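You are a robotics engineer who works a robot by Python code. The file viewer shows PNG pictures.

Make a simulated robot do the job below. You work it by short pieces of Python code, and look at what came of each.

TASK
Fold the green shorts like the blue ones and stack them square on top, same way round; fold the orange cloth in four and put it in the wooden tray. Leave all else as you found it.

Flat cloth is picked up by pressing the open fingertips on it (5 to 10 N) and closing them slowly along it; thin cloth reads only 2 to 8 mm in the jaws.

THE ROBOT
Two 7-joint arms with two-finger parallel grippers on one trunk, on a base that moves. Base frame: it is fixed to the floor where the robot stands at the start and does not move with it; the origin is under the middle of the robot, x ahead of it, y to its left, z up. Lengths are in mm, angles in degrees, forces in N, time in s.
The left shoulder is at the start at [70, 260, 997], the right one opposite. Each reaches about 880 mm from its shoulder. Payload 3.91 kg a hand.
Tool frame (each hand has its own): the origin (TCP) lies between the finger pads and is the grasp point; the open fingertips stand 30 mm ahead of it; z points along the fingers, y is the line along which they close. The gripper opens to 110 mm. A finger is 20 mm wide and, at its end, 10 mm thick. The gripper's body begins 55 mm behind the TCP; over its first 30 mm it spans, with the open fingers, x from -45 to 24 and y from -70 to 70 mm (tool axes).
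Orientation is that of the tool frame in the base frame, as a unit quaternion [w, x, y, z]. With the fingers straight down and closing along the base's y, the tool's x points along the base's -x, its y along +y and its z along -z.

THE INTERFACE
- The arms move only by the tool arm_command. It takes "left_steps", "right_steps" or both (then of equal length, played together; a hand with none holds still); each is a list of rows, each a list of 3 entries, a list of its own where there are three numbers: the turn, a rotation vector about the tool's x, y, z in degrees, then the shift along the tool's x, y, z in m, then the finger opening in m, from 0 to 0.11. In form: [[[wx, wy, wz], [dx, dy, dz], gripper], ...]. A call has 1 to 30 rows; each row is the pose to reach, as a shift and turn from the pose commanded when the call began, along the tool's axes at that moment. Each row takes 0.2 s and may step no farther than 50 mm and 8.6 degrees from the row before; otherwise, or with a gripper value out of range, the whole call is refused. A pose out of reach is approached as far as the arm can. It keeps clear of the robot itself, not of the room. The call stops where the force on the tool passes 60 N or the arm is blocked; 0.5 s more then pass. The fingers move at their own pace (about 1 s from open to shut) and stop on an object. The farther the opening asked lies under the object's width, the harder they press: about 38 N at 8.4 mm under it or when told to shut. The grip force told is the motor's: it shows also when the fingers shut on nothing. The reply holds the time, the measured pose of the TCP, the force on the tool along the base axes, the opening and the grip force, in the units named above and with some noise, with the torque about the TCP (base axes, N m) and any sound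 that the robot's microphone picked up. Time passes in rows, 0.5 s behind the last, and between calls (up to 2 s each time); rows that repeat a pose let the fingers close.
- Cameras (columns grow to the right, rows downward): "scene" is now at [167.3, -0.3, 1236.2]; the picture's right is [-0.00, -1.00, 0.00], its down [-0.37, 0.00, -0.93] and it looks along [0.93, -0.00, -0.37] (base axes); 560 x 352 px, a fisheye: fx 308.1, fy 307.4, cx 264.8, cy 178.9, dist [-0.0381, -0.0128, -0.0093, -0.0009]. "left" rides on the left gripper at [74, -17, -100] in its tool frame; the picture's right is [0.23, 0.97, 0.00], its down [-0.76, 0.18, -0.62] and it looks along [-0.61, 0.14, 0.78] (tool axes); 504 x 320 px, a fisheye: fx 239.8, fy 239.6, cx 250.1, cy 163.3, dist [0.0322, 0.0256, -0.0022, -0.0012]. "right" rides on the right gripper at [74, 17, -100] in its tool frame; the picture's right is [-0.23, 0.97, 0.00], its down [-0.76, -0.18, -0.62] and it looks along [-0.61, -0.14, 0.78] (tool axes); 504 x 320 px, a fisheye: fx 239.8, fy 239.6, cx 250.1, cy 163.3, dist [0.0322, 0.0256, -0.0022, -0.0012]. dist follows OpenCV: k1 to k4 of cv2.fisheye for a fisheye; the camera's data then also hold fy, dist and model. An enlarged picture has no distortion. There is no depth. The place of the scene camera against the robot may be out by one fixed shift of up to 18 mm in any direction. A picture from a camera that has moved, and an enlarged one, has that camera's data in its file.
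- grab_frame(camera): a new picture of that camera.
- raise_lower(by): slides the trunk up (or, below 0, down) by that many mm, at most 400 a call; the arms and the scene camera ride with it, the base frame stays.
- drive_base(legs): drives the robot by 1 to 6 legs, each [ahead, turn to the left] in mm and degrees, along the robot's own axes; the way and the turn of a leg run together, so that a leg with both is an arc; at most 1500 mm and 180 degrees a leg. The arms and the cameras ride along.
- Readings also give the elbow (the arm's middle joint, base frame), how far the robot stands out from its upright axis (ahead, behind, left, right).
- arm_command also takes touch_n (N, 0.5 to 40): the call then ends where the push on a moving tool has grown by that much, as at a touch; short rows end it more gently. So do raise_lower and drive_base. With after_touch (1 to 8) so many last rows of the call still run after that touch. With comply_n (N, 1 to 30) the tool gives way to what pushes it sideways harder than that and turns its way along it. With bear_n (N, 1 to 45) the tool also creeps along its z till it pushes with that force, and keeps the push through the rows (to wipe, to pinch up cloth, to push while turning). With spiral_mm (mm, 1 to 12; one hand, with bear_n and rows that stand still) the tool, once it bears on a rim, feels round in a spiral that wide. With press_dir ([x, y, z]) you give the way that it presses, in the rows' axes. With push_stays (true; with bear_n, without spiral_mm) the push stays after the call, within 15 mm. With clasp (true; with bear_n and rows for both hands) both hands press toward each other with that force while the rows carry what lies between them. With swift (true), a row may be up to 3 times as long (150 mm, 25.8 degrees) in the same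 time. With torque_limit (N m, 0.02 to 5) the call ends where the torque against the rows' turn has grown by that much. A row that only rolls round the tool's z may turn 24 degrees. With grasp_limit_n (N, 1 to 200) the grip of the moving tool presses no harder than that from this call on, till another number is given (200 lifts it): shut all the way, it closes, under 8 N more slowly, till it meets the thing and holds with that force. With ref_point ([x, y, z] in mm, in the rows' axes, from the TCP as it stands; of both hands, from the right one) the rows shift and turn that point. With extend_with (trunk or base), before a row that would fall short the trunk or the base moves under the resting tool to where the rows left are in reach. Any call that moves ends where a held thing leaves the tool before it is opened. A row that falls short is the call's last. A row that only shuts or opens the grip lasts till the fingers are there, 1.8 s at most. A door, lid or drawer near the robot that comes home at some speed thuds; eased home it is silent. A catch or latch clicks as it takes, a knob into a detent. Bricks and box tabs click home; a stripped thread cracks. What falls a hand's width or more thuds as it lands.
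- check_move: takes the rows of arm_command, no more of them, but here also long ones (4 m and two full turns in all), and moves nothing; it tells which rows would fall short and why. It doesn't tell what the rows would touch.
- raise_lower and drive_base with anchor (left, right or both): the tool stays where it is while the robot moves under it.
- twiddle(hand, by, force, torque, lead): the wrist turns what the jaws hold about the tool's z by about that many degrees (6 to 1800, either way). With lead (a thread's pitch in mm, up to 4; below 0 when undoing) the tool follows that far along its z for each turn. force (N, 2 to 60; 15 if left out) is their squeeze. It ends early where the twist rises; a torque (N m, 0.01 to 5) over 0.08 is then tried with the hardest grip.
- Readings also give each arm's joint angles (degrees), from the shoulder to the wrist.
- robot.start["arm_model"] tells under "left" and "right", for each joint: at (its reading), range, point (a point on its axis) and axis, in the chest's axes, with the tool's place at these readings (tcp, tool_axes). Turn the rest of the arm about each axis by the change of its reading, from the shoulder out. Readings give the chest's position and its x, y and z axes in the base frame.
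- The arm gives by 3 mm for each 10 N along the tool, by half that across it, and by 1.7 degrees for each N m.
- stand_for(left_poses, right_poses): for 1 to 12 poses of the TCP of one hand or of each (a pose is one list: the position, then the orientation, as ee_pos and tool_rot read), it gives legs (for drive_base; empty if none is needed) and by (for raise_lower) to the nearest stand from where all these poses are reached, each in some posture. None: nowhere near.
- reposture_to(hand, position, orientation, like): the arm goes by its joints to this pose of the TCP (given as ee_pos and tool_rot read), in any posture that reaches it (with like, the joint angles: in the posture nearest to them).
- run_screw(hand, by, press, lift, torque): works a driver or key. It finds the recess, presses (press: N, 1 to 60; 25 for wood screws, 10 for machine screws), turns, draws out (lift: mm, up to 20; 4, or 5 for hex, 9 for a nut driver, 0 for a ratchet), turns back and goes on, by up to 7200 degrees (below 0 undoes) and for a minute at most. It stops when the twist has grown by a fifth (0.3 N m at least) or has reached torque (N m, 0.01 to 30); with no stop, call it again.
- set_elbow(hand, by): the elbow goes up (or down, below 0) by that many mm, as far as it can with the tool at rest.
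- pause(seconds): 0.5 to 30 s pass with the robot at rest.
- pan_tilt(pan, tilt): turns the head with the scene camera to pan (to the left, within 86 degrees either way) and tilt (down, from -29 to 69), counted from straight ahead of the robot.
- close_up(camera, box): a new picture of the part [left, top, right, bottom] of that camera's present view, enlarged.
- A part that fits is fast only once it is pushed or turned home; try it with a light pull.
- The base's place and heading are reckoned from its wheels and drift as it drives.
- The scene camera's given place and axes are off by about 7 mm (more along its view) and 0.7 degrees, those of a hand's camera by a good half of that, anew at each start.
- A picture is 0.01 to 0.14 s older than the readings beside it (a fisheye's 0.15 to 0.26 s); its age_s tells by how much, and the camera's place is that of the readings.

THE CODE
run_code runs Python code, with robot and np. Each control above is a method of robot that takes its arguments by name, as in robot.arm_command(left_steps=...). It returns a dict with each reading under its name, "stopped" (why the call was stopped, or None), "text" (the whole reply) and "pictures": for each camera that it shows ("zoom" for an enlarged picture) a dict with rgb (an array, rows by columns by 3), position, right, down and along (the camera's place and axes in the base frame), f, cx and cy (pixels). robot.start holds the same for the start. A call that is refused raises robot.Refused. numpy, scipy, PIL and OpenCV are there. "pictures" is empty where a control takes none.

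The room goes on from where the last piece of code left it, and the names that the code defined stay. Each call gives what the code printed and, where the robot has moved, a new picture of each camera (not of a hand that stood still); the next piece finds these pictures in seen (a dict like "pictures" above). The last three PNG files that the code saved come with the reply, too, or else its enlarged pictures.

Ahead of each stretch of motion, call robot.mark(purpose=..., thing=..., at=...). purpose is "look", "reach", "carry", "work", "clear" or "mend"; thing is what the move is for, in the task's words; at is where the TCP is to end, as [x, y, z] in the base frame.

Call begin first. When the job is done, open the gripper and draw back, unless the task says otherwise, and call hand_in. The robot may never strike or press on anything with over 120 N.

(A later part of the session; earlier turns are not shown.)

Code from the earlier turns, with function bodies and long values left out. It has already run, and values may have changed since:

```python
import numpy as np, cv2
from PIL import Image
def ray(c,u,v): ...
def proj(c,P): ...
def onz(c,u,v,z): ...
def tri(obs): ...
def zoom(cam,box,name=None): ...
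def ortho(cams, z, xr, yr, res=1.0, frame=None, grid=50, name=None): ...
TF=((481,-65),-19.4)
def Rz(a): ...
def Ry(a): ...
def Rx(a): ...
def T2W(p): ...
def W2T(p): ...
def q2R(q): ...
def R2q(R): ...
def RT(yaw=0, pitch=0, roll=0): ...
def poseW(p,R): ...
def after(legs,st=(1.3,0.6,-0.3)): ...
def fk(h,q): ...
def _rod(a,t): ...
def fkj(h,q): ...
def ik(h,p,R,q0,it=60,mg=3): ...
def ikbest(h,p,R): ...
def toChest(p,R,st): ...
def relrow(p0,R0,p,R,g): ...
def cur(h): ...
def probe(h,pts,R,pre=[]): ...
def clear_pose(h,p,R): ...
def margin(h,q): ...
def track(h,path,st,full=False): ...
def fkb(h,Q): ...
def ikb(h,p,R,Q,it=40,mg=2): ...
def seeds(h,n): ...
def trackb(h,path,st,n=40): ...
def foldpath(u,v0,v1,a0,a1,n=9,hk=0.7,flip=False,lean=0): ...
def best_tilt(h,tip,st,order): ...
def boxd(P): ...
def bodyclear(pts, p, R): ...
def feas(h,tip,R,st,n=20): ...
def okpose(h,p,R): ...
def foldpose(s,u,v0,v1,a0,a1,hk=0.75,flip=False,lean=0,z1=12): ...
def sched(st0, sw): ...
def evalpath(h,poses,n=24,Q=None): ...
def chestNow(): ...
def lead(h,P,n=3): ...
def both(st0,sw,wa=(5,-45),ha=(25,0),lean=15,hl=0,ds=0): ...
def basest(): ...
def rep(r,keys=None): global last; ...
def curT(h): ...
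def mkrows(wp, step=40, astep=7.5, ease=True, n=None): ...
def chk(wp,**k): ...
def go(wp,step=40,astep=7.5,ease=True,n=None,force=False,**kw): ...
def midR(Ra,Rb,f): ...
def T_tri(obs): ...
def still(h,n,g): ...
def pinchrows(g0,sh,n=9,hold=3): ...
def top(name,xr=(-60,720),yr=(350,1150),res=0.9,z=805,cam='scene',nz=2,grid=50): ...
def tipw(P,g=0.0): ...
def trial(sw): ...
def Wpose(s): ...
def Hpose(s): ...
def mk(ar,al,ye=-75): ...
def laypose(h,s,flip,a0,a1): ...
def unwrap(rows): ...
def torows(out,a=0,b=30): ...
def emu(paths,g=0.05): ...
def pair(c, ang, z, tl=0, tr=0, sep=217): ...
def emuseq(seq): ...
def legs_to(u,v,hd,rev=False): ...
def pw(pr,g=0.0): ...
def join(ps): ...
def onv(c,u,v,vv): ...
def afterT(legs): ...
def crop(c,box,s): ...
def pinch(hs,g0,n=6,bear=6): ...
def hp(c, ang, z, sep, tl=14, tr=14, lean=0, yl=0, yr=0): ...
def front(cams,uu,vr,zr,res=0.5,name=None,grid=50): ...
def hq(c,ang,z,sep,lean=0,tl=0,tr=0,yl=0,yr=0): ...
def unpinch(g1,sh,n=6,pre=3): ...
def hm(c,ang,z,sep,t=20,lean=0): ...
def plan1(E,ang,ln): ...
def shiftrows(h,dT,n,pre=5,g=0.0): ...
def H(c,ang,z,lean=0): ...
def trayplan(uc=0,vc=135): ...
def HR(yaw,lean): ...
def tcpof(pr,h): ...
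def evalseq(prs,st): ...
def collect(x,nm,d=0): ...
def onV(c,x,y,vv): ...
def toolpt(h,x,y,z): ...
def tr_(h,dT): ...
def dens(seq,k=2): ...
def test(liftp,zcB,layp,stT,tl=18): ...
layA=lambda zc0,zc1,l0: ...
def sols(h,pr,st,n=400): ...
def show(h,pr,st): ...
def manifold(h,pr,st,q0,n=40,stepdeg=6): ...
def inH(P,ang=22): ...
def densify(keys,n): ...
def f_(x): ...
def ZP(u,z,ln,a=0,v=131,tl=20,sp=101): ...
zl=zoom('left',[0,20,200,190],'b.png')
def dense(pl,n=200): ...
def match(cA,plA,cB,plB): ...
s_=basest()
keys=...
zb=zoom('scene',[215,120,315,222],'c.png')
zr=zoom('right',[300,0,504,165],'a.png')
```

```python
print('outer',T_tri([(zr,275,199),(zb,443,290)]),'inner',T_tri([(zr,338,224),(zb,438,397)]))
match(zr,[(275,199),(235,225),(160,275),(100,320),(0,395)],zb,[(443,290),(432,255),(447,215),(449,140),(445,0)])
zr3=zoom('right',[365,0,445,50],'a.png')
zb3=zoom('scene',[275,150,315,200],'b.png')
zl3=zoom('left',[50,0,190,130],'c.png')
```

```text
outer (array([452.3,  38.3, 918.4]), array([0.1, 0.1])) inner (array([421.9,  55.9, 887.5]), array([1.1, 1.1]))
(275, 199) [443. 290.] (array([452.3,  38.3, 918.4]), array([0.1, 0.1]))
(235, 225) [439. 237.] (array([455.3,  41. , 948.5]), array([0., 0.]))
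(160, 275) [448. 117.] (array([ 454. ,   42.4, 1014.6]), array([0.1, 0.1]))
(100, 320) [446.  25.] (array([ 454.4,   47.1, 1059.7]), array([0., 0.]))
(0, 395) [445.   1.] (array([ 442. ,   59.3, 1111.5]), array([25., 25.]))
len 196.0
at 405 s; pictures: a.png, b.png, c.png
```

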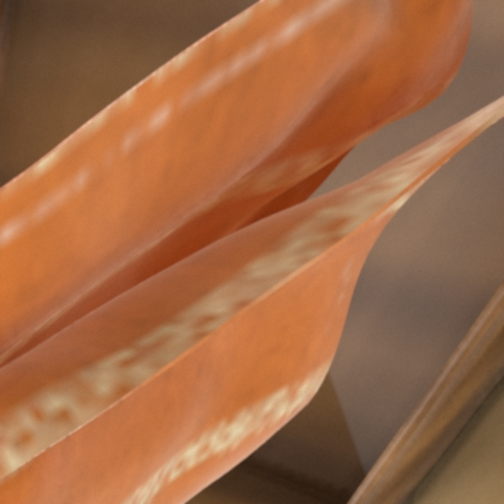

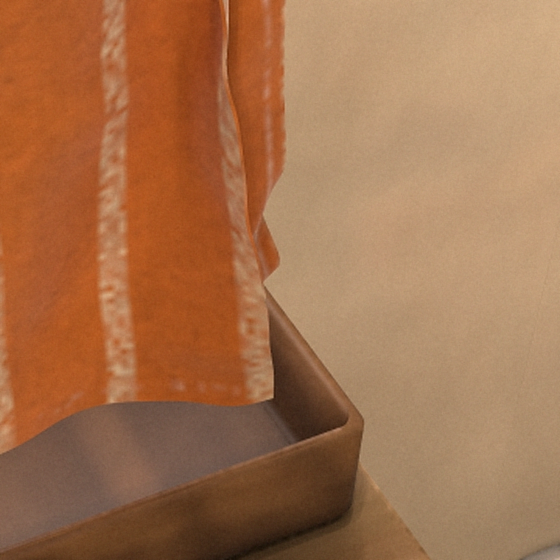

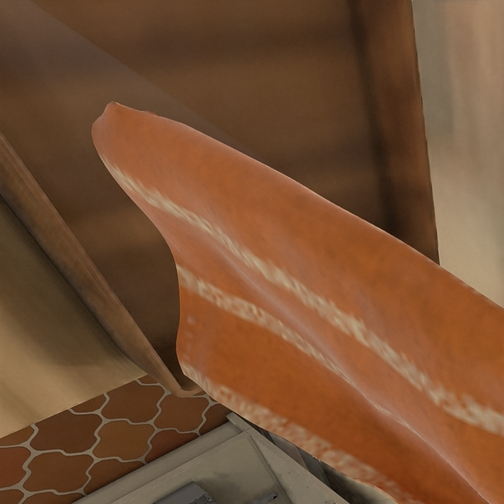

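```python
zr3=zoom('right',[365,0,445,14],'a.png')
zb3=zoom('scene',[283,158,305,185],'b.png')
```

```text
at 405 s; pictures: a.png, b.png
```

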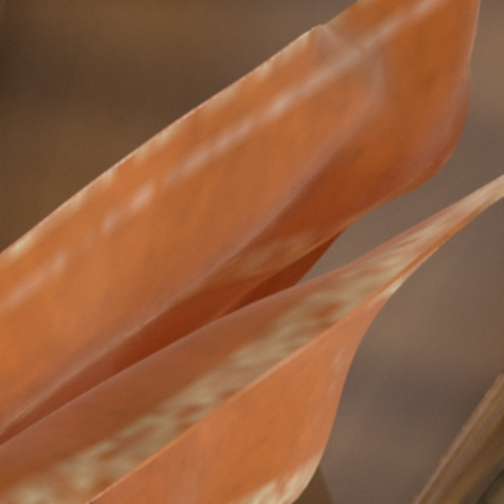

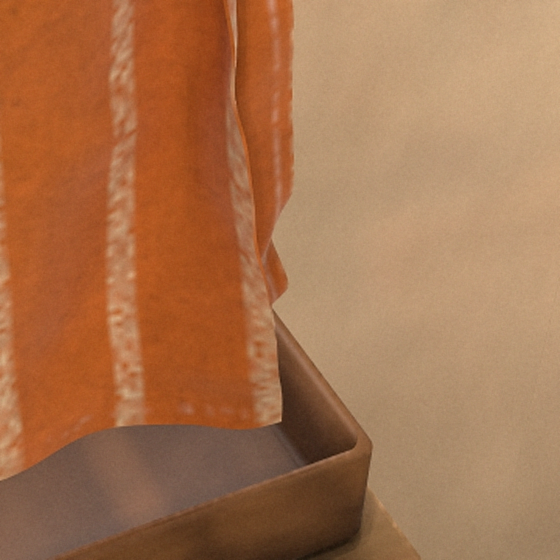

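```python
zr3=zoom('right',[345,0,465,3],'a.png') if False else None
for i,box in enumerate([[350,0,470,12],[340,0,480,12]]):
    try: z_=zoom('right',box,'ab'[i]+'.png');print(z_['f'])
    except Exception as e: print(e)
Image.fromarray(zr['rgb'][170:300,200:350]).resize((900,780),Image.LANCZOS).save('c.png')
```

```text
517.6
437.1
at 405 s; pictures: a.png, b.png, c.png
```

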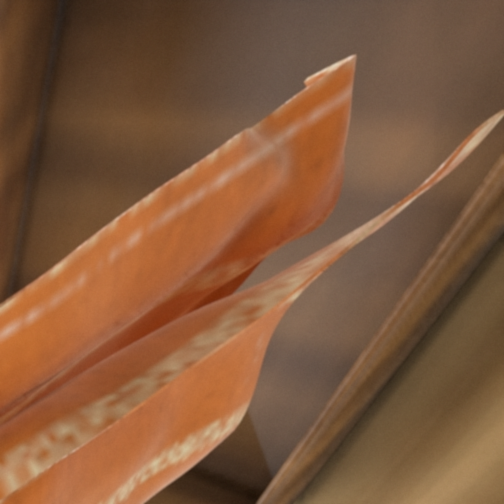

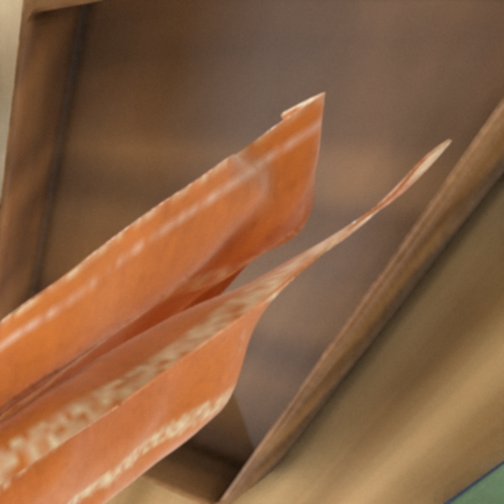

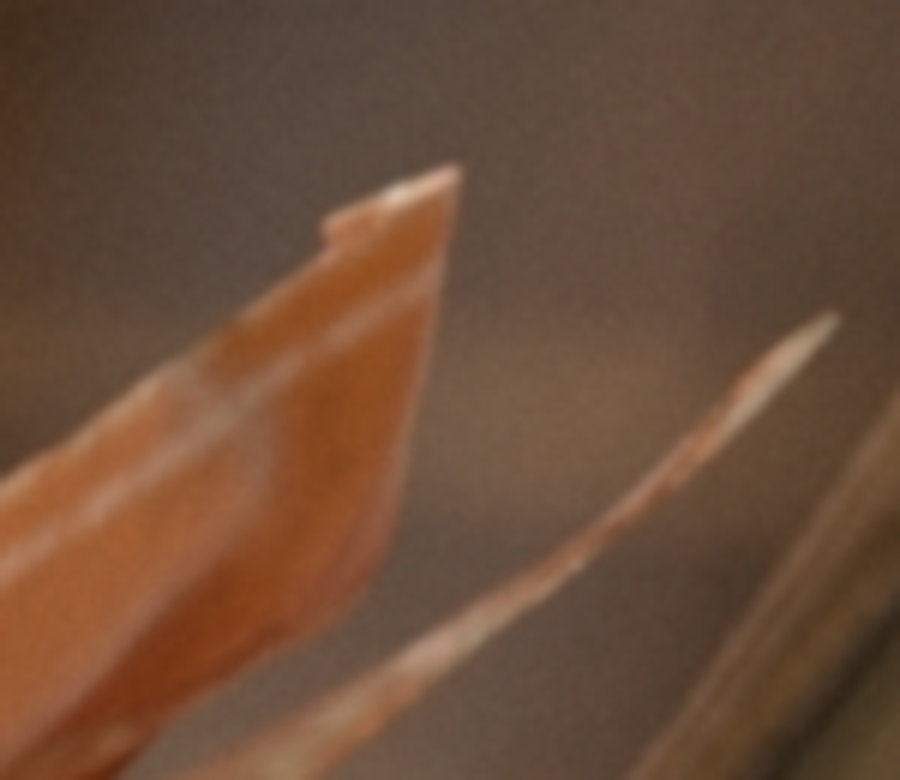

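```python
za=zoom('right',[350,0,470,12])
o=W2T(za['position']);d0=Rz(-TF[1])@ray(za,355,56)
K=o+d0*(918.4-o[2])/d0[2];print('fold',K.round(1),o.round(),za['f'],za['rgb'].shape)
d=Rz(-TF[1])@ray(za,305,80)
for Lf in (16,20,25,30,35):
    b=d@(K-o);c_=np.linalg.norm(K-o)**2-Lf**2;disc=b*b-c_
    if disc>0: print(Lf,[((o+d*(b+s*np.sqrt(disc)))-K).round().tolist() for s in (-1,1)])
```

```text
fold [450.6  37.2 918.4] [ 347.  -25. 1183.] 517.6 (504, 504, 3)
16 [[3.0, 0.0, 16.0], [13.0, 6.0, -7.0]]
20 [[1.0, -1.0, 20.0], [15.0, 7.0, -12.0]]
25 [[-1.0, -2.0, 25.0], [17.0, 8.0, -17.0]]
30 [[-3.0, -3.0, 30.0], [19.0, 10.0, -21.0]]
35 [[-5.0, -4.0, 34.0], [21.0, 11.0, -26.0]]
at 405 s; pictures: 1003_zoom.png
```

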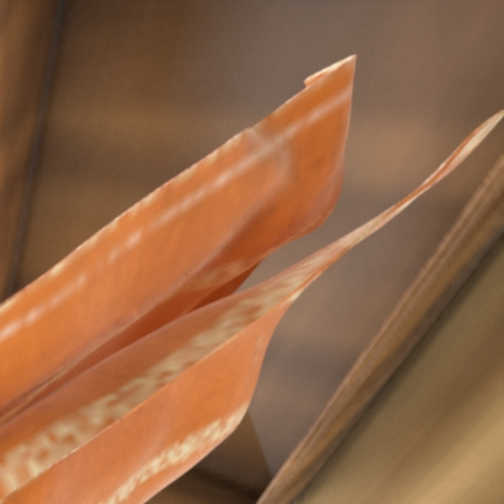

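```python
robot.mark(purpose='work',thing='orange cloth',at=[float(x) for x in T2W((570,138,1003))])
keys=[(392,1140,58),(377,1115,53),(380,1092,49),(405,1079,47),(445,1072,46),(500,1057,45),(555,1024,46),(590,985,48)]
r=go(join([pw(ZP(u,z,ln,v=140)) for u,z,ln in keys]),step=16,astep=4)
zb=zoom('scene',[200,135,315,245],'c.png')
zr=zoom('right',[300,0,504,165],'a.png')
```

```text
NOT RUN 24 left hand would fall short: row 1, 2, 3, 4, 5, 6, 7, 8, 9 (row 1: the arm would meet the robot's body; short by 8.0 mm and 0.0 degrees; another posture of the arm reaches the last pose; with extend_with the robot looks for a place from which the rows are in reach)
at 405 s; pictures: scene, c.png, a.png
```

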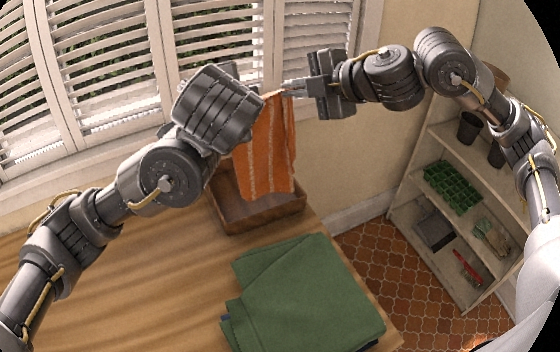

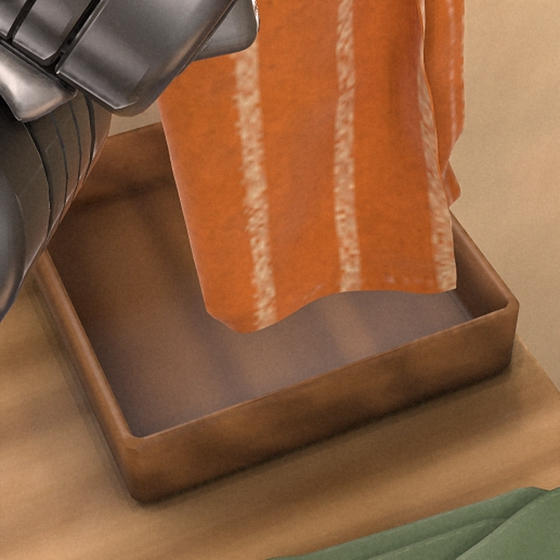

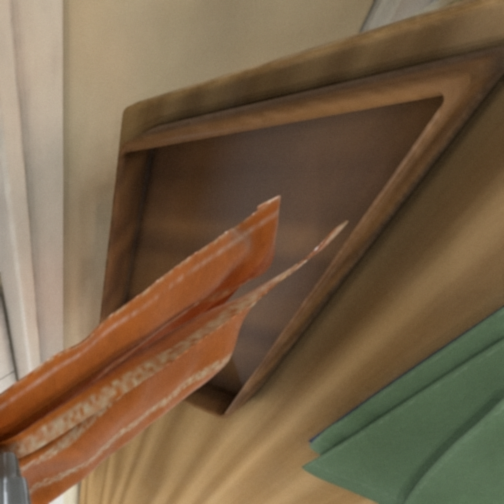

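```python
def ZQ(u,z,ln,a=0,v=140,tl=20,tr=20,sp=101): return hp((u,v),a,z,sp,tl,tr,ln)
for a0,tl,tr,dl in [(0,24,20,0),(-6,20,20,0),(-6,23,20,0),(0,20,20,8),(0,20,20,-8),(-10,20,20,0),(0,23,23,0)]:
    ks=[(392,1140,58+dl,a0),(377,1115,53+dl,a0),(380,1092,49+dl,a0),(405,1079,47+dl,a0),(445,1072,46+dl/2,a0/2),(500,1057,45,0),(555,1024,46,0),(590,985,48,0)]
    N,t=chk(join([pw(ZQ(u,z,ln,a=a,tl=tl,tr=tr)) for u,z,ln,a in ks]),step=16,astep=4);print(a0,tl,tr,dl,N,t[:170].replace('\n',' | '))
```

```text
0 24 20 0 24 left hand would fall short: row 1, 2, 3, 4, 5, 6, 7, 8 (row 1: the arm would meet the robot's body; short by 8.0 mm and 1.0 degrees; another posture of the arm reaches th
-6 20 20 0 25 left hand would fall short: row 1, 2, 3, 4, 5, 6, 7 (row 1: the arm would meet the robot's body; short by 5.0 mm and 1.0 degrees; another posture of the arm reaches the l
-6 23 20 0 25 every row is in reach
0 20 20 8 24 left hand would fall short: row 1, 2, 3, 4, 5, 6, 7, 8, 9, 10 (row 1: the arm would meet the robot's body; short by 8.0 mm and 1.0 degrees; another posture of the arm rea
0 20 20 -8 24 left hand would fall short: row 1, 2, 3, 4, 5, 6, 7, 8, 9 (row 1: the arm would meet the robot's body; short by 9.0 mm and 1.0 degrees; another posture of the arm reaches
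-10 20 20 0 25 every row is in reach
0 23 23 0 24 left hand would fall short: row 1, 2, 3, 4, 5, 6, 7, 8 (row 1: the arm would meet the robot's body; short by 8.0 mm and 1.0 degrees; another posture of the arm reaches th
at 405 s; pictures: scene
```

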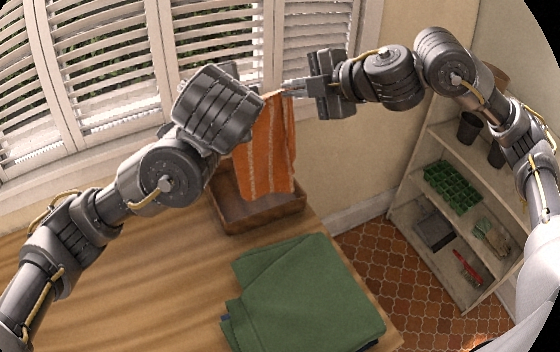

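```python
ks=[(396,1140,58,-10),(382,1115,53,-10),(384,1092,49,-10),(408,1079,47,-9),(447,1072,46,-5),(500,1057,45,-1),(555,1024,46,0),(590,985,48,0)]
robot.mark(purpose='work',thing='orange cloth',at=[float(x) for x in T2W((570,140,1003))])
r=go(join([pw(ZQ(u,z,ln,a=a)) for u,z,ln,a in ks]),step=16,astep=4)
zb=zoom('scene',[200,135,315,245],'c.png')
zr=zoom('right',[300,0,504,165],'a.png')
```

```text
t 410.6 stopped: None base [-136.4  381.2  -12.8 1229. ]
  left tip [589.8 190.4 985.3] z [0.69, -0.35, -0.63] F [-0.1, -1.0, -0.2] open 2.7 grip 12.8 q [44, -15, -27, 76, 21, -72, -76]
  right tip [589.5  88.3 984.8] z [0.7, 0.34, -0.63] F [0.3, 0.7, 0.2] open 3.5 grip 7.6 q [78, 28, -78, 73, -41, -11, 11]
  >> left joints allow a turn about the tool's z of: [270.0, -10.0]
  >> right joints allow a turn about the tool's z of: [260.0, -220.0]
  >> stops so far: 1
at 411 s; pictures: scene, right, left, c.png, a.png
```

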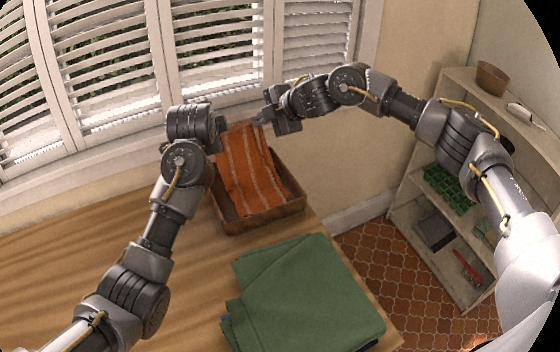

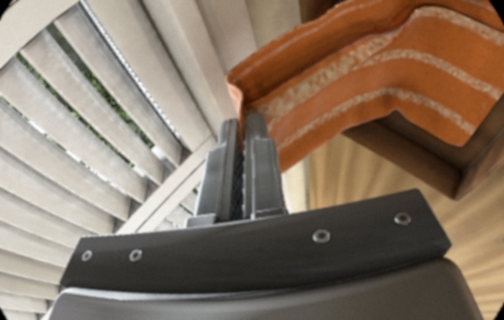

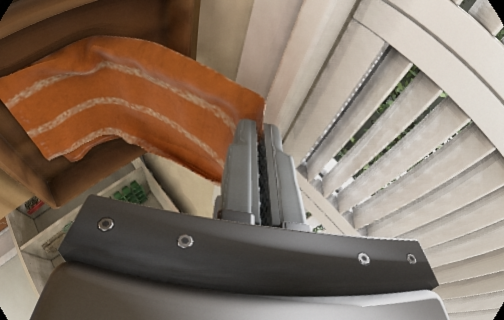

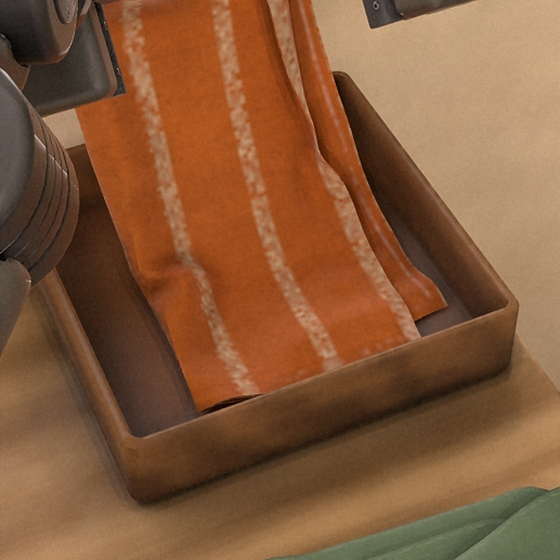

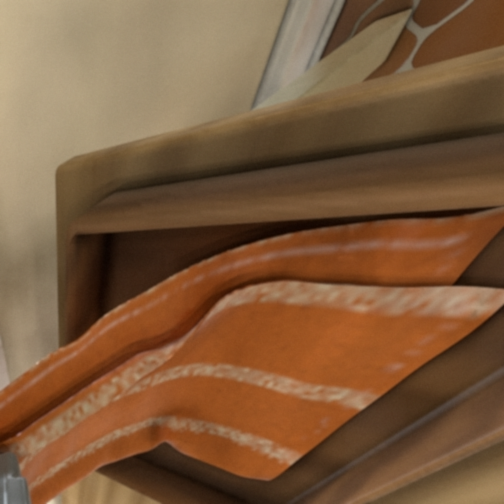

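```python
zr=zoom('right',[400,0,504,30],'a.png')
zr1=zoom('right',[440,0,504,160],'b.png')
zb1=zoom('scene',[262,175,305,218],'c.png')
```

```text
at 411 s; pictures: a.png, b.png, c.png
```

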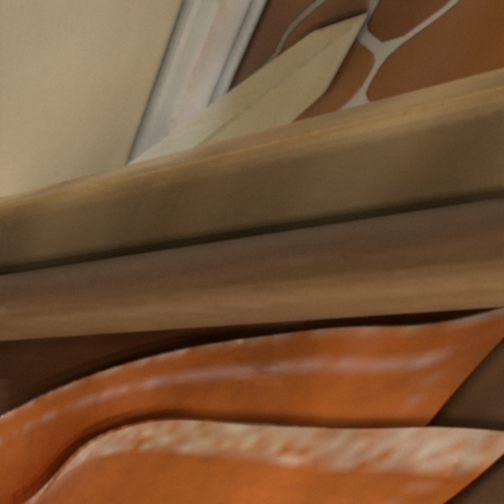

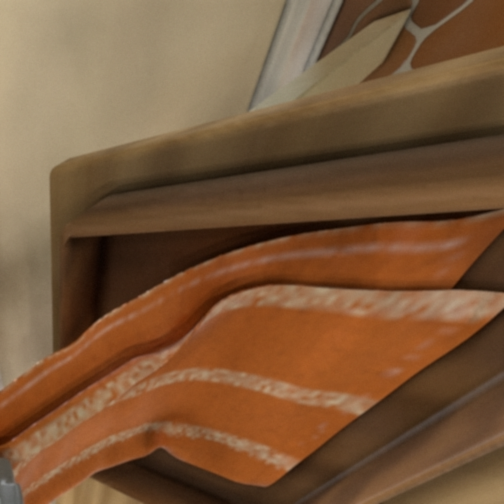

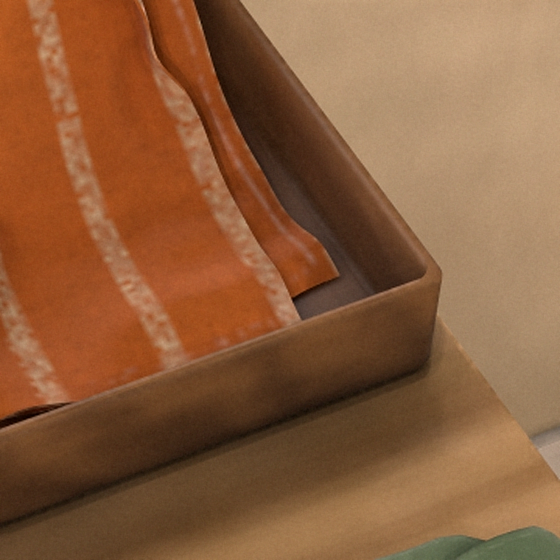

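```python
print('outer',T_tri([(zr1,512,206),(zb1,339,276)]))
match(zr1,[(510,207),(465,219),(400,222),(330,226),(250,244),(170,280),(100,317),(45,358)],zb,[(446,305),(432,280),(412,266),(385,222),(352,140),(330,75),(312,0)])
zl=zoom('left',[0,20,130,190],'b.png')
ortho([zr1],812,(400,640),(0,240),0.4,frame=TF,grid=20,name='a.png');
```

```text
outer (array([469.1,  30.9, 814.1]), array([1., 1.]))
(510, 207) [444. 302.] (array([470.2,  31.2, 816.3]), array([0.1, 0.1]))
(465, 219) [436. 287.] (array([478.5,  32.4, 821. ]), array([0.1, 0.1]))
(400, 222) [422. 273.] (array([494.2,  33.1, 817.8]), array([0.2, 0.2]))
(330, 226) [404. 253.] (array([514.9,  33.9, 815. ]), array([0.4, 0.4]))
(250, 244) [381. 212.] (array([540.7,  36.1, 826.5]), array([0.1, 0.1]))
(170, 280) [358. 155.] (array([564. ,  40.7, 854.4]), array([0.3, 0.3]))
(100, 317) [335.  91.] (array([584.3,  45.7, 888.8]), array([0.2, 0.2]))
(45, 358) [320.  31.] (array([594.9,  51. , 925.7]), array([0., 0.]))
len 191.0
at 411 s; pictures: b.png, a.png
```

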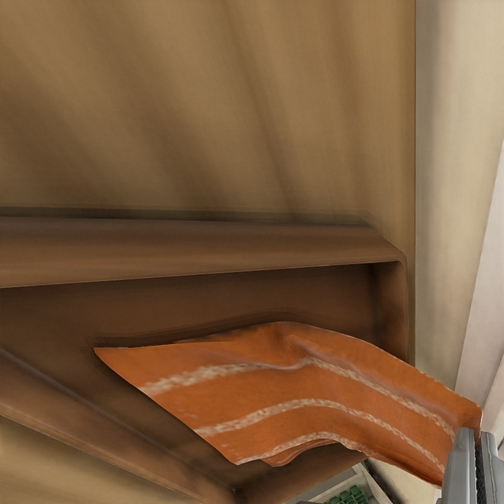

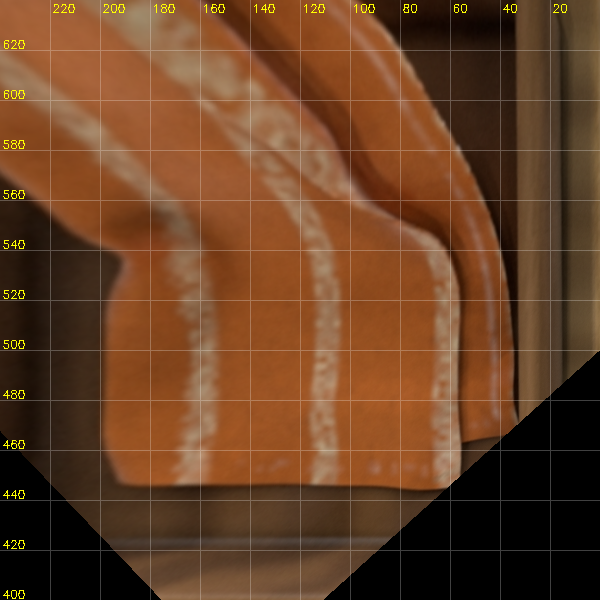

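```python
for tl,tr in ((20,20),(23,18),(23,20),(25,18)):
    ks=[(612,955,48,136),(612,930,44,132),(590,912,39,128),(550,890,32,124),(510,858,25,122),(476,824,20,121)]
    N,t=chk(join([pw(ZQ(u,z,ln,v=v,tl=tl,tr=tr)) for u,z,ln,v in ks]),step=16,astep=4);print(tl,tr,N,t[:170].replace('\n',' | '))
```

```text
20 20 17 every row is in reach
23 18 17 every row is in reach
23 20 17 every row is in reach
25 18 17 every row is in reach
at 411 s; pictures: scene
```

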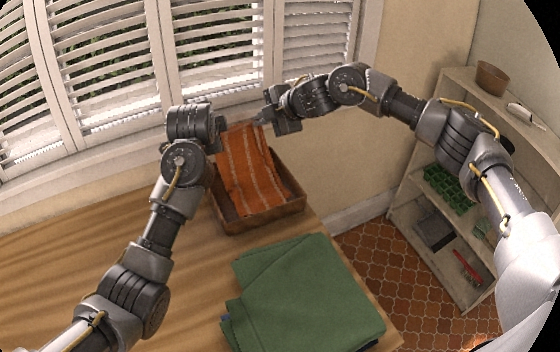

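```python
robot.mark(purpose='work',thing='orange cloth',at=[float(x) for x in T2W((572,128,934))])
ks=[(612,958,48,137),(614,932,44,133),(590,912,39,129)]
r=go(join([pw(ZQ(u,z,ln,v=v)) for u,z,ln,v in ks]),step=16,astep=4)
zb=zoom('scene',[200,135,315,245],'c.png')
zr=zoom('right',[260,0,504,240],'a.png')
zl=zoom('left',[0,20,250,260],'b.png')
```

```text
t 413.2 stopped: None base [-136.4  381.2  -12.8 1228.8]
  left tip [590.4 180.6 911.6] z [0.6, -0.33, -0.73] F [0.4, -0.9, 0.1] open 2.7 grip 12.5 q [44, -16, -23, 65, 10, -68, -65]
  right tip [590.4  79.3 911.9] z [0.6, 0.34, -0.73] F [0.2, 0.4, 0.0] open 3.5 grip 7.2 q [77, 23, -82, 59, -43, -3, 9]
  >> left joints allow a turn about the tool's z of: [260.0, 0.0]
  >> right joints allow a turn about the tool's z of: [290.0, -220.0]
  >> stops so far: 1
at 413 s; pictures: scene, right, left, c.png, a.png, b.png
```

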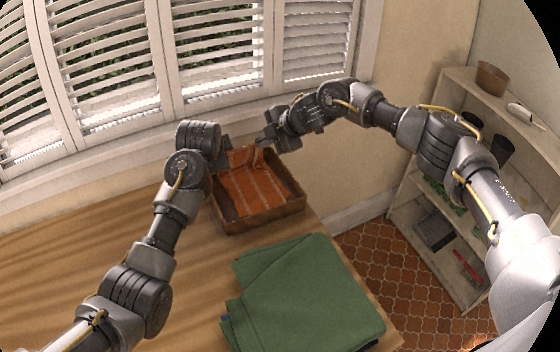

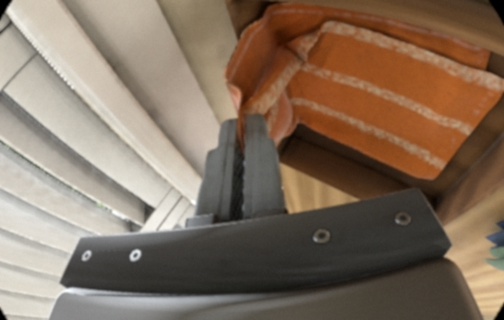

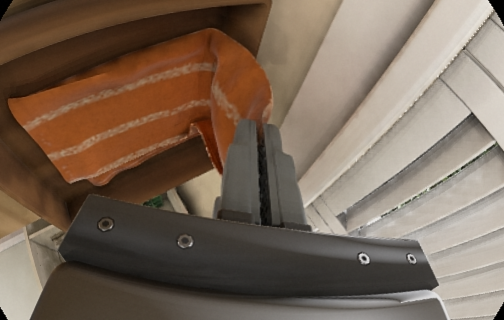

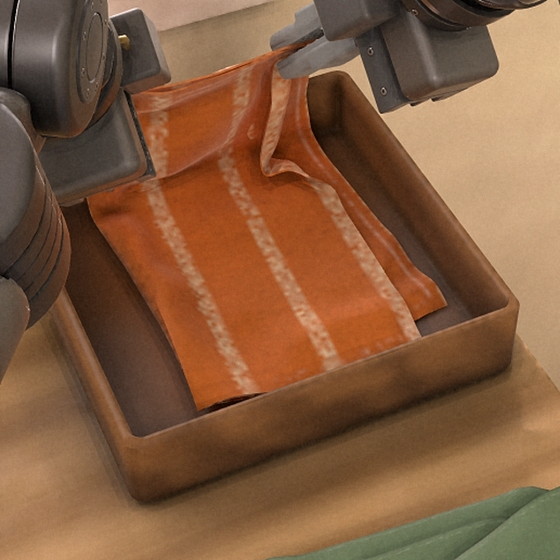

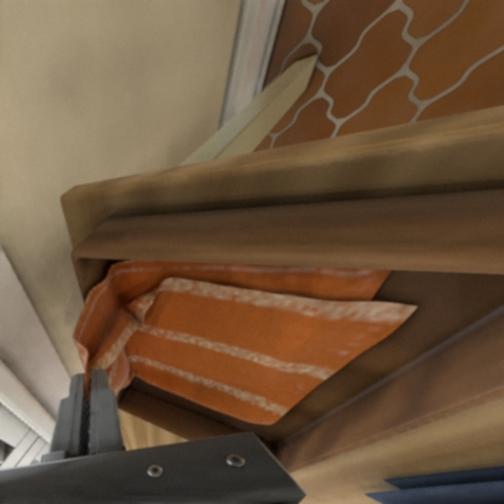

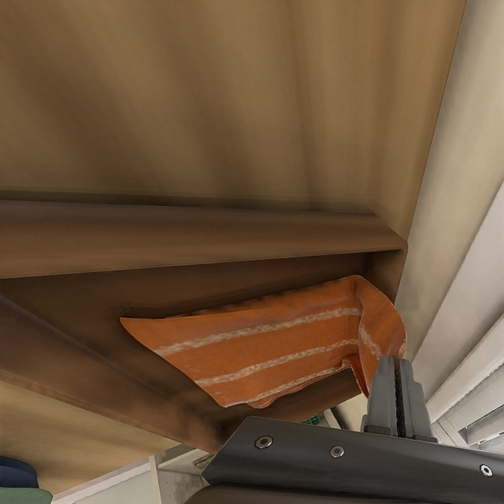

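```python
print(T_tri([(zr,417,306),(zl,225,407)]),T_tri([(zr,272,424),(zl,119,317)]))
robot.mark(purpose='work',thing='orange cloth',at=[float(x) for x in T2W((466,121,851))])
ks=[(550,890,32,125),(510,858,25,122),(476,825,20,121)]
r=go(join([pw(ZQ(u,z,ln,v=v)) for u,z,ln,v in ks]),step=16,astep=4)
zb=zoom('scene',[200,135,315,245],'c.png')
zr=zoom('right',[110,0,400,220],'a.png')
zl=zoom('left',[110,0,400,220],'b.png')
```

```text
(array([446.3,  57.9, 811.5]), array([0.4, 0.4])) (array([448.5, 188.7, 815.6]), array([1.6, 1.6]))
t 417.0 stopped: None base [-136.4  381.2  -12.8 1228.8]
  left tip [476.4 171.4 825.3] z [0.32, -0.34, -0.88] F [0.6, -1.0, 0.0] open 2.7 grip 12.6 q [47, -8, -34, 63, -58, -67, 14]
  right tip [476.3  70.7 825.7] z [0.32, 0.34, -0.88] F [0.3, 0.0, 0.9] open 3.5 grip 7.4 q [72, 28, -83, 68, -56, -2, 18]
  >> left joints allow a turn about the tool's z of: [270.0, -70.0]
  >> right joints allow a turn about the tool's z of: [180.0, -220.0]
  >> stops so far: 1
at 417 s; pictures: scene, right, left, c.png, a.png, b.png
```

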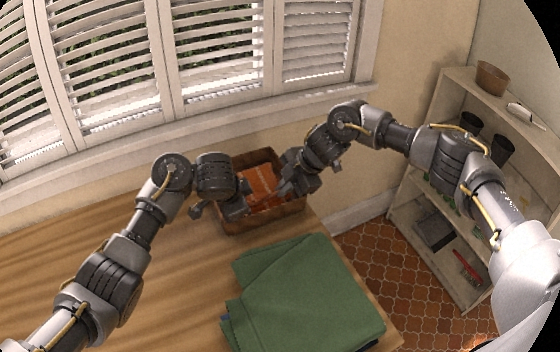

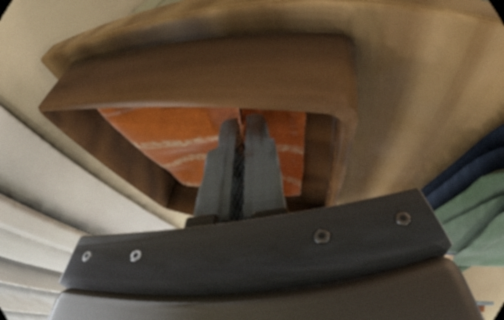

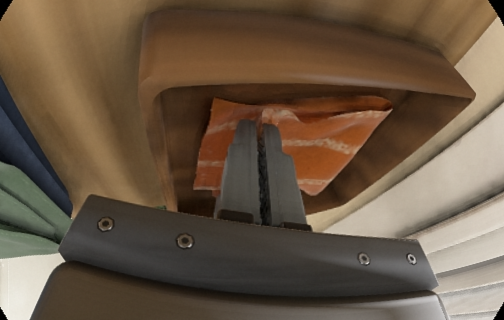

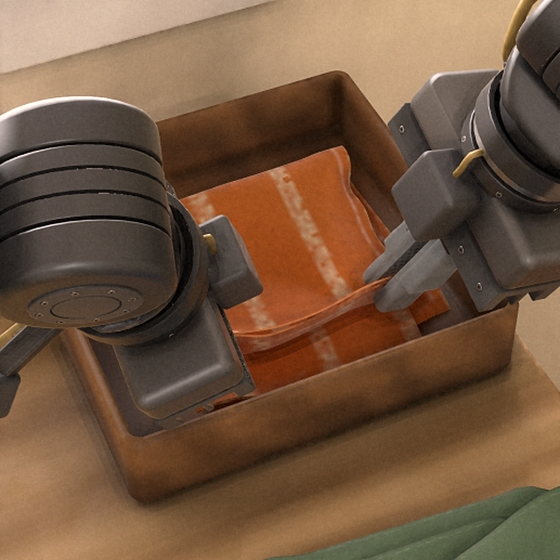

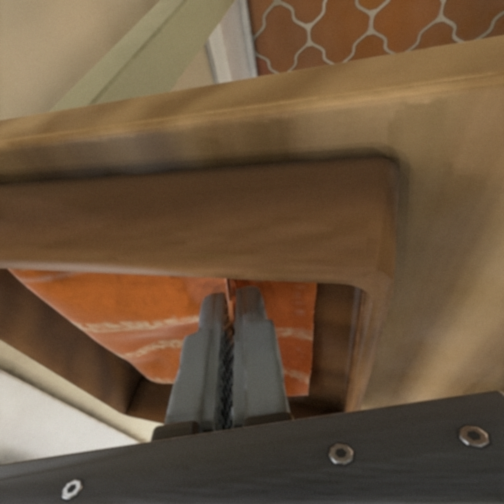

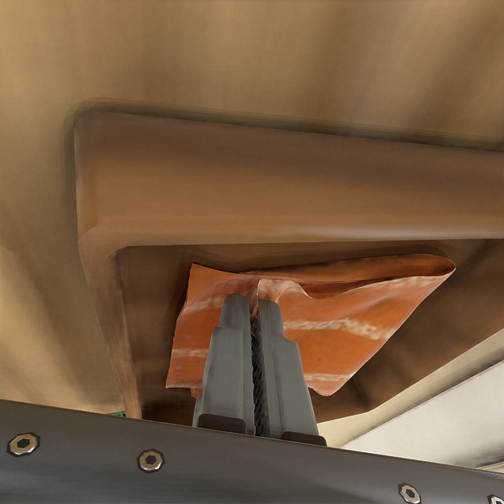

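```python
print('fold crease side',[W2T(onz(zl,456,265,z)).round().tolist() for z in (812,820,828)])
print('fold open side',T_tri([(zb,345,148),(zl,332,395)]))
print('bottom crease corner',[W2T(onz(zl,191,264,z)).round().tolist() for z in (812,816)])
ortho([zl],815,(400,640),(0,240),0.4,frame=TF,grid=20,name='a.png');
```

```text
fold crease side [[620.0, 178.0, 812.0], [604.0, 187.0, 820.0], [588.0, 196.0, 828.0]]
fold open side (array([594.4,  35.2, 834.2]), array([1.6, 1.6]))
bottom crease corner [[454.0, 187.0, 812.0], [453.0, 191.0, 816.0]]
at 417 s; pictures: a.png
```

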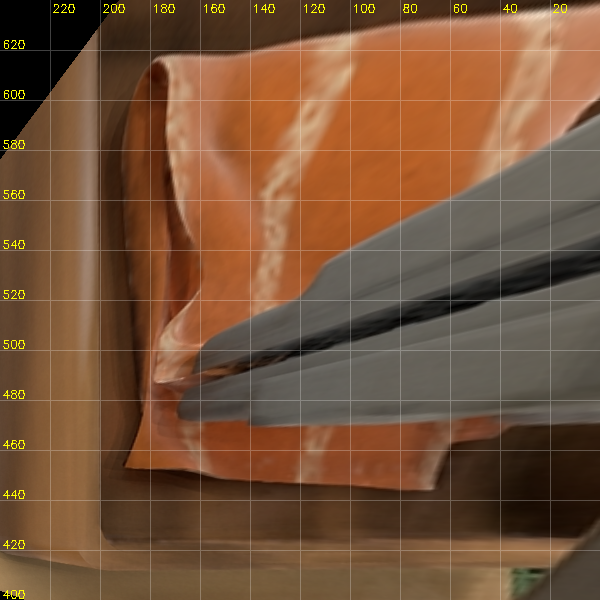

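```python
robot.mark(purpose='clear',thing='orange cloth',at=[float(x) for x in T2W((470,121,945))])
r=go(join([pw(ZQ(473,823,18,v=121),0.008),pw(ZQ(469,823,15,v=121),0.022)]),n=5,ease=False)
r=go(join([pw(ZQ(464,845,15,v=121),0.026),pw(ZQ(470,880,20,v=123,sp=106),0.028),pw(ZQ(478,920,28,v=127,sp=125),0.028)]),step=16,astep=4)
zb=zoom('scene',[200,135,315,245],'c.png')
zr=zoom('right',[110,0,400,220],'a.png')
zl=zoom('left',[110,0,400,220],'b.png')
```

```text
t 418.5 stopped: None base [-136.4  381.2  -12.8 1228.7]
  left tip [467.9 171.1 823.5] z [0.24, -0.34, -0.91] F [0.6, -1.0, 0.5] open 22.6 grip 0.1 q [48, -10, -28, 58, -64, -68, 16]
  right tip [469.1  70.3 822.8] z [0.24, 0.34, -0.91] F [0.0, 0.2, 0.5] open 22.2 grip 0.0 q [74, 26, -84, 63, -61, 1, 18]
  >> left joints allow a turn about the tool's z of: [270.0, -60.0]
  >> right joints allow a turn about the tool's z of: [170.0, -220.0]
  >> stops so far: 1
t 420.8 stopped: None base [-136.4  381.2  -12.8 1229.4]
  left tip [478.6 189.4 919.2] z [0.44, -0.34, -0.83] F [0.6, -1.1, 0.1] open 27.7 grip 0.1 q [46, -14, -17, 75, -81, -85, 22]
  right tip [478.3  64.6 920. ] z [0.44, 0.34, -0.83] F [0.0, 0.6, 0.6] open 28.5 grip 0.1 q [77, 35, -79, 83, -58, -7, 24]
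  >> left joints allow a turn about the tool's z of: [200.0, -30.0]
  >> right joints allow a turn about the tool's z of: [160.0, -220.0]
  >> stops so far: 1
at 421 s; pictures: scene, right, left, c.png, a.png, b.png
```

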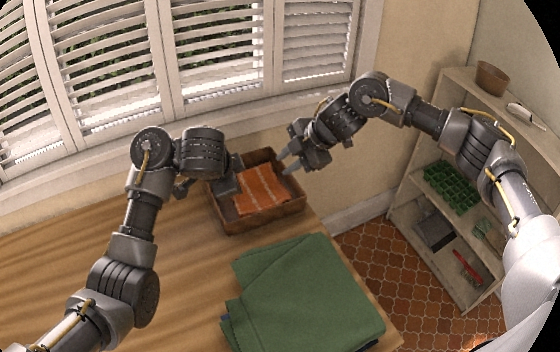

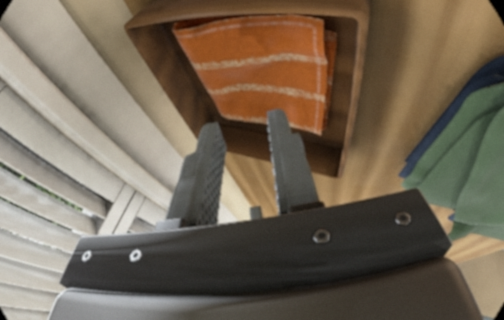

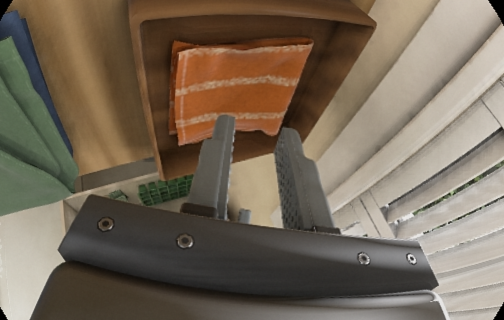

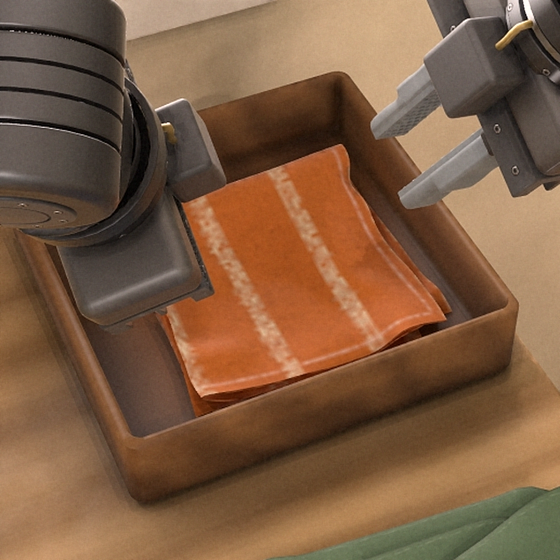

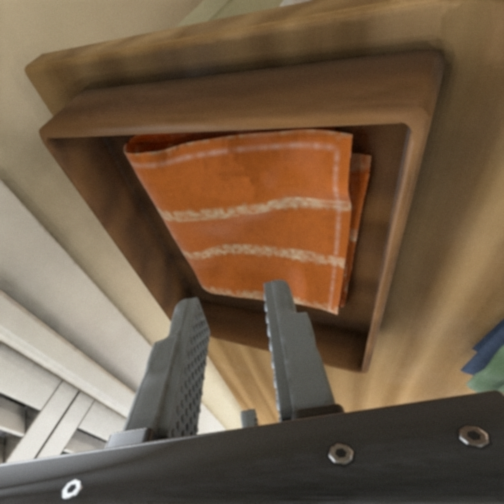

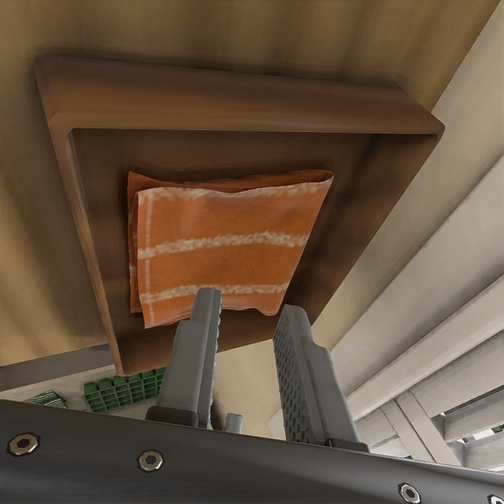

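```python
zb=zoom('scene',[228,158,300,222],'c.png')
zr=zoom('right',[165,0,345,140],'a.png')
zl=zoom('left',[160,20,320,155],'b.png')
```

```text
at 421 s; pictures: c.png, a.png, b.png
```

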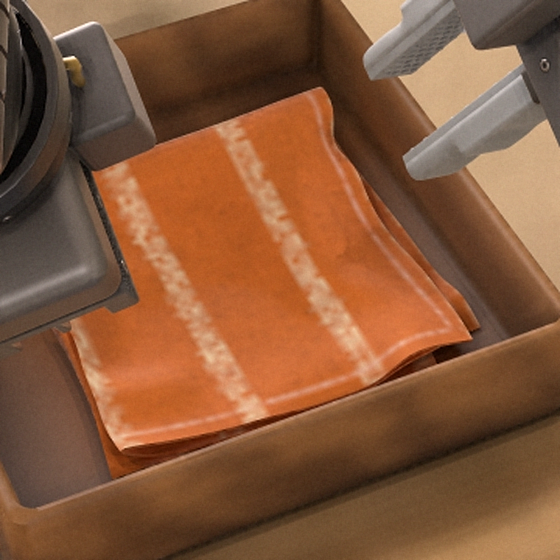

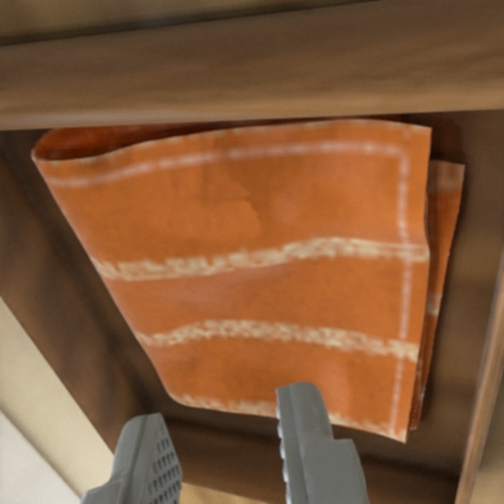

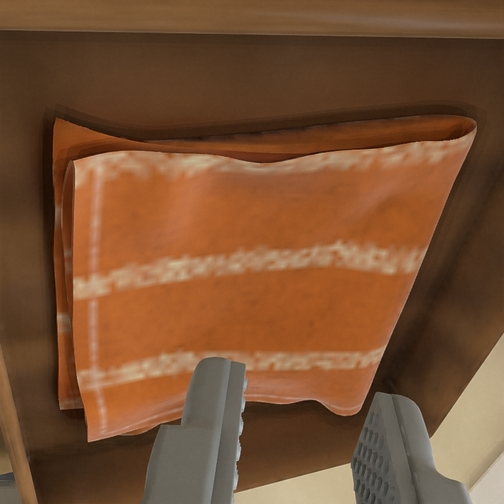

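```python
for nm,obs in (('outer-top',[(zr,431,127),(zl,88,441)]),('inner-bottom',[(zr,465,165),(zl,60,408)]),('top crease',[(zr,405,441),(zl,74,161)]),('bottom crease',[(zr,414,430),(zl,55,118)]),('fold open',[(zr,33,155),(zl,358,410)]),('fold crease',[(zr,175,398),(zl,476,128)]),('s3 hem',[(zr,428,254),(zl,77,380)]),('s2 hem',[(zr,418,354),(zl,74,290)])):
    print(nm,T_tri(obs))
print('outer-bottom',W2T(onz(zb,481,328,814)).round())
match(zr,[(350,240),(300,250),(250,258),(200,266),(150,270),(105,270)],zl,[(77,380),(130,370),(190,360),(260,360),(320,360),(380,357)])
match(zr,[(350,342),(300,335),(250,328),(200,330),(150,340)],zl,[(74,290),(130,277),(190,266),(260,262),(340,254),(418,264)])
```

```text
outer-top (array([453.3,  42. , 819.6]), array([0., 0.]))
inner-bottom (array([444. ,  58.2, 810.2]), array([0.1, 0.1]))
top crease (array([454. , 186.3, 825.4]), array([0.3, 0.3]))
bottom crease (array([452.2, 191.4, 813.7]), array([0.2, 0.2]))
fold open (array([593.7,  40.7, 835.7]), array([0.6, 0.6]))
fold crease (array([593.6, 190.3, 824. ]), array([1.1, 1.1]))
s3 hem (array([451.3,  84.7, 818.1]), array([0.2, 0.2]))
s2 hem (array([452.5, 133.1, 818.3]), array([0.4, 0.4]))
outer-bottom [464.  29. 814.]
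(350, 240) [146. 367.] (array([480.9,  82.6, 816. ]), array([0.2, 0.2]))
(300, 250) [192. 360.] (array([500.1,  85.9, 819.1]), array([0.2, 0.2]))
(250, 258) [238. 360.] (array([519.6,  87.1, 824.5]), array([0.2, 0.2]))
(200, 266) [284. 360.] (array([540. ,  88.1, 830.1]), array([0.2, 0.2]))
(150, 270) [333. 359.] (array([562.6,  88.5, 835. ]), array([0.2, 0.2]))
(105, 270) [375. 357.] (array([584.3,  88.1, 838.1]), array([0.2, 0.2]))
len 106.0
(350, 342) [156. 272.] (array([483.2, 134. , 815.5]), array([0.1, 0.1]))
(300, 335) [218. 264.] (array([507.6, 134. , 815.3]), array([0.2, 0.2]))
(250, 328) [277. 260.] (array([533. , 133. , 815.9]), array([0., 0.]))
(200, 330) [340. 254.] (array([559.7, 135.2, 819.2]), array([0.3, 0.3]))
(150, 340) [406. 262.] (array([585.3, 136.5, 829.6]), array([0.1, 0.1]))
len 104.0
at 421 s; pictures: none, as the robot has not moved
```

```python
tr0,Rr0=curT('right');tl0,Rl0=curT('left')
RPat=HR(0,18)
RLend=Ry(-30)@RT(-90,20)
wp={'right':[((515,72,925),midR(Rr0,RPat,0.35),0.035),((560,84,905),midR(Rr0,RPat,0.85),0.045),((578,86,862),RPat,0.048),((580,86,842),RPat,0.048)],
    'left':[((465,275,965),midR(Rl0,RLend,0.3),0.035),((420,400,1000),midR(Rl0,RLend,0.7),0.05),((385,470,1010),RLend,0.06),((370,500,1012),RLend,0.06)]}
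print(chk(wp,step=35))
wp2={'right':wp['right']+[((580,86,812),RPat,0.048)],'left':wp['left']+[wp['left'][-1]]}
print(chk(wp2,step=35))
```

```text
(16, "left hand would fall short: row 2, 3, 4, 5, 6, 7, 8, 9, 10, 11, 12, 13, 14, 15, 16 (row 2: the arm would meet the robot's body; short by 19.0 mm and 0.0 degrees; another posture of the arm reaches the last pose; with extend_with the robot looks for a place from which the rows are in reach)")
(17, "left hand would fall short: row 2, 3, 4, 5, 6, 7, 8, 9, 10, 11, 12, 13, 14, 15, 16, 17 (row 2: the arm would meet the robot's body; short by 19.0 mm and 0.0 degrees; another posture of the arm reaches the last pose; with extend_with the robot looks for a place from which the rows are in reach)")
at 421 s; pictures: scene
```

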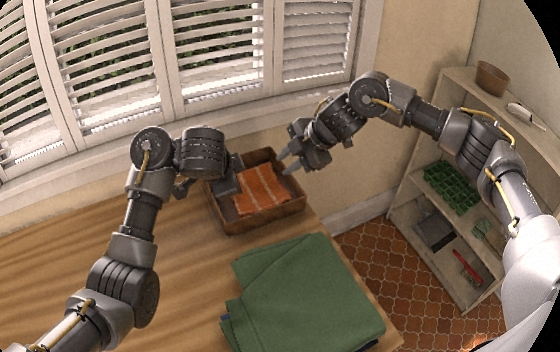

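```python
for le in (50,65):
    RLend=Ry(-le)@RT(-90,20)
    wp['left']=[((485,250,965),midR(Rl0,RLend,0.5),0.035),((460,370,1000),midR(Rl0,RLend,0.85),0.05),((430,450,1010),RLend,0.06),((415,480,1012),RLend,0.06)]
    wp2={'right':wp['right']+[((580,86,812),RPat,0.048)],'left':wp['left']+[wp['left'][-1]]}
    print(le,chk(wp,step=35),chk(wp2,step=35))
```

```text
50 (16, "left hand would fall short: row 3, 4, 5, 6, 7, 8, 9, 10, 11, 12, 13, 14, 15, 16 (row 3: the arm would meet the robot's body; short by 10.0 mm and 2.0 degrees; another posture of the arm reaches the last pose; with extend_with the robot looks for a place from which the rows are in reach)") (17, "left hand would fall short: row 3, 4, 5, 6, 7, 8, 9, 10, 11, 12, 13, 14, 15, 16, 17 (row 3: the arm would meet the robot's body; short by 10.0 mm and 2.0 degrees; another posture of the arm reaches the last pose; with extend_with the robot looks for a place from which the rows are in reach)")
65 (16, 'every row is in reach') (17, 'every row is in reach')
at 421 s; pictures: scene
```

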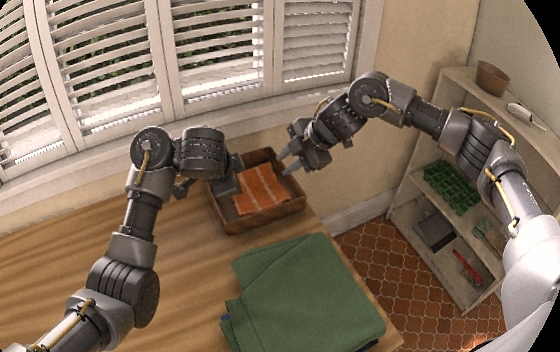

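```python
robot.mark(purpose='work',thing='orange cloth',at=[float(x) for x in T2W((571,86,841))])
r=go(wp,step=35)
if r is not None and not r['stopped']:
    d=tr_('right',(0,0,-34))
    r=robot.arm_command(right_steps=[[[0,0,0],[x*k/5 for x in d],0.048] for k in range(1,6)],touch_n=4);rep(r)
    r=robot.arm_command(right_steps=still('right',4,0.048),bear_n=6);rep(r)
zr=zoom('right',[110,0,400,220],'a.png')
```

```text
t 426.2 stopped: None base [-136.4  381.2  -12.8 1228.8]
  left tip [ 416.2  480.5 1010.7] z [0.85, -0.34, -0.39] F [0.0, -0.3, 0.0] open 60.1 grip 0.0 q [22, 45, -41, 144, 0, -77, -27]
  right tip [580.1  86.5 842.3] z [0.31, 0.0, -0.95] F [0.0, 0.8, 0.4] open 47.2 grip 0.0 q [84, -6, -126, 22, -51, 22, -59]
  >> left joints allow a turn about the tool's z of: [0.0, 0.0]
  >> right joints allow a turn about the tool's z of: [230.0, -130.0]
  >> stops so far: 1
t 428.3 stopped: stopped in row 5 (right hand): the force on the tool changed by as much as was asked; the commanded pose now lies on the row's line, as far along as the tool got base [-136.4  381.2  -12.8 1228.7]
  left tip [ 415.8  480.5 1010.8] z [0.85, -0.34, -0.39] F [0.6, -0.6, -0.1] open 60.1 grip 0.1 q [22, 45, -40, 144, -1, -77, -27]
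  right tip [580.   86.5 814.4] z [0.31, -0.0, -0.95] F [-0.1, -0.2, 1.5] open 47.2 grip 0.3 q [80, -9, -137, 16, -44, 30, -53]
  >> right joints allow a turn about the tool's z of: [220.0, -130.0]
  >> stops so far: 1
  >> stopped in row 5 (right hand): the force on the tool changed by as much as was asked; the commanded pose now lies on the row's line, as far along as the tool got
t 429.5 stopped: None base [-136.4  381.2  -12.8 1228.8]
  left tip [ 415.6  480.6 1011. ] z [0.85, -0.34, -0.39] F [0.2, -0.9, 0.1] open 60.1 grip 0.1 q [22, 45, -40, 144, -1, -77, -27]
  right tip [580.9  86.6 813.7] z [0.31, -0.0, -0.95] F [-1.2, 0.4, 4.8] open 47.2 grip 0.1 q [80, -9, -139, 15, -43, 31, -51]
  >> right joints allow a turn about the tool's z of: [220.0, -130.0]
  >> stops so far: 1
at 430 s; pictures: scene, right, left, a.png
```

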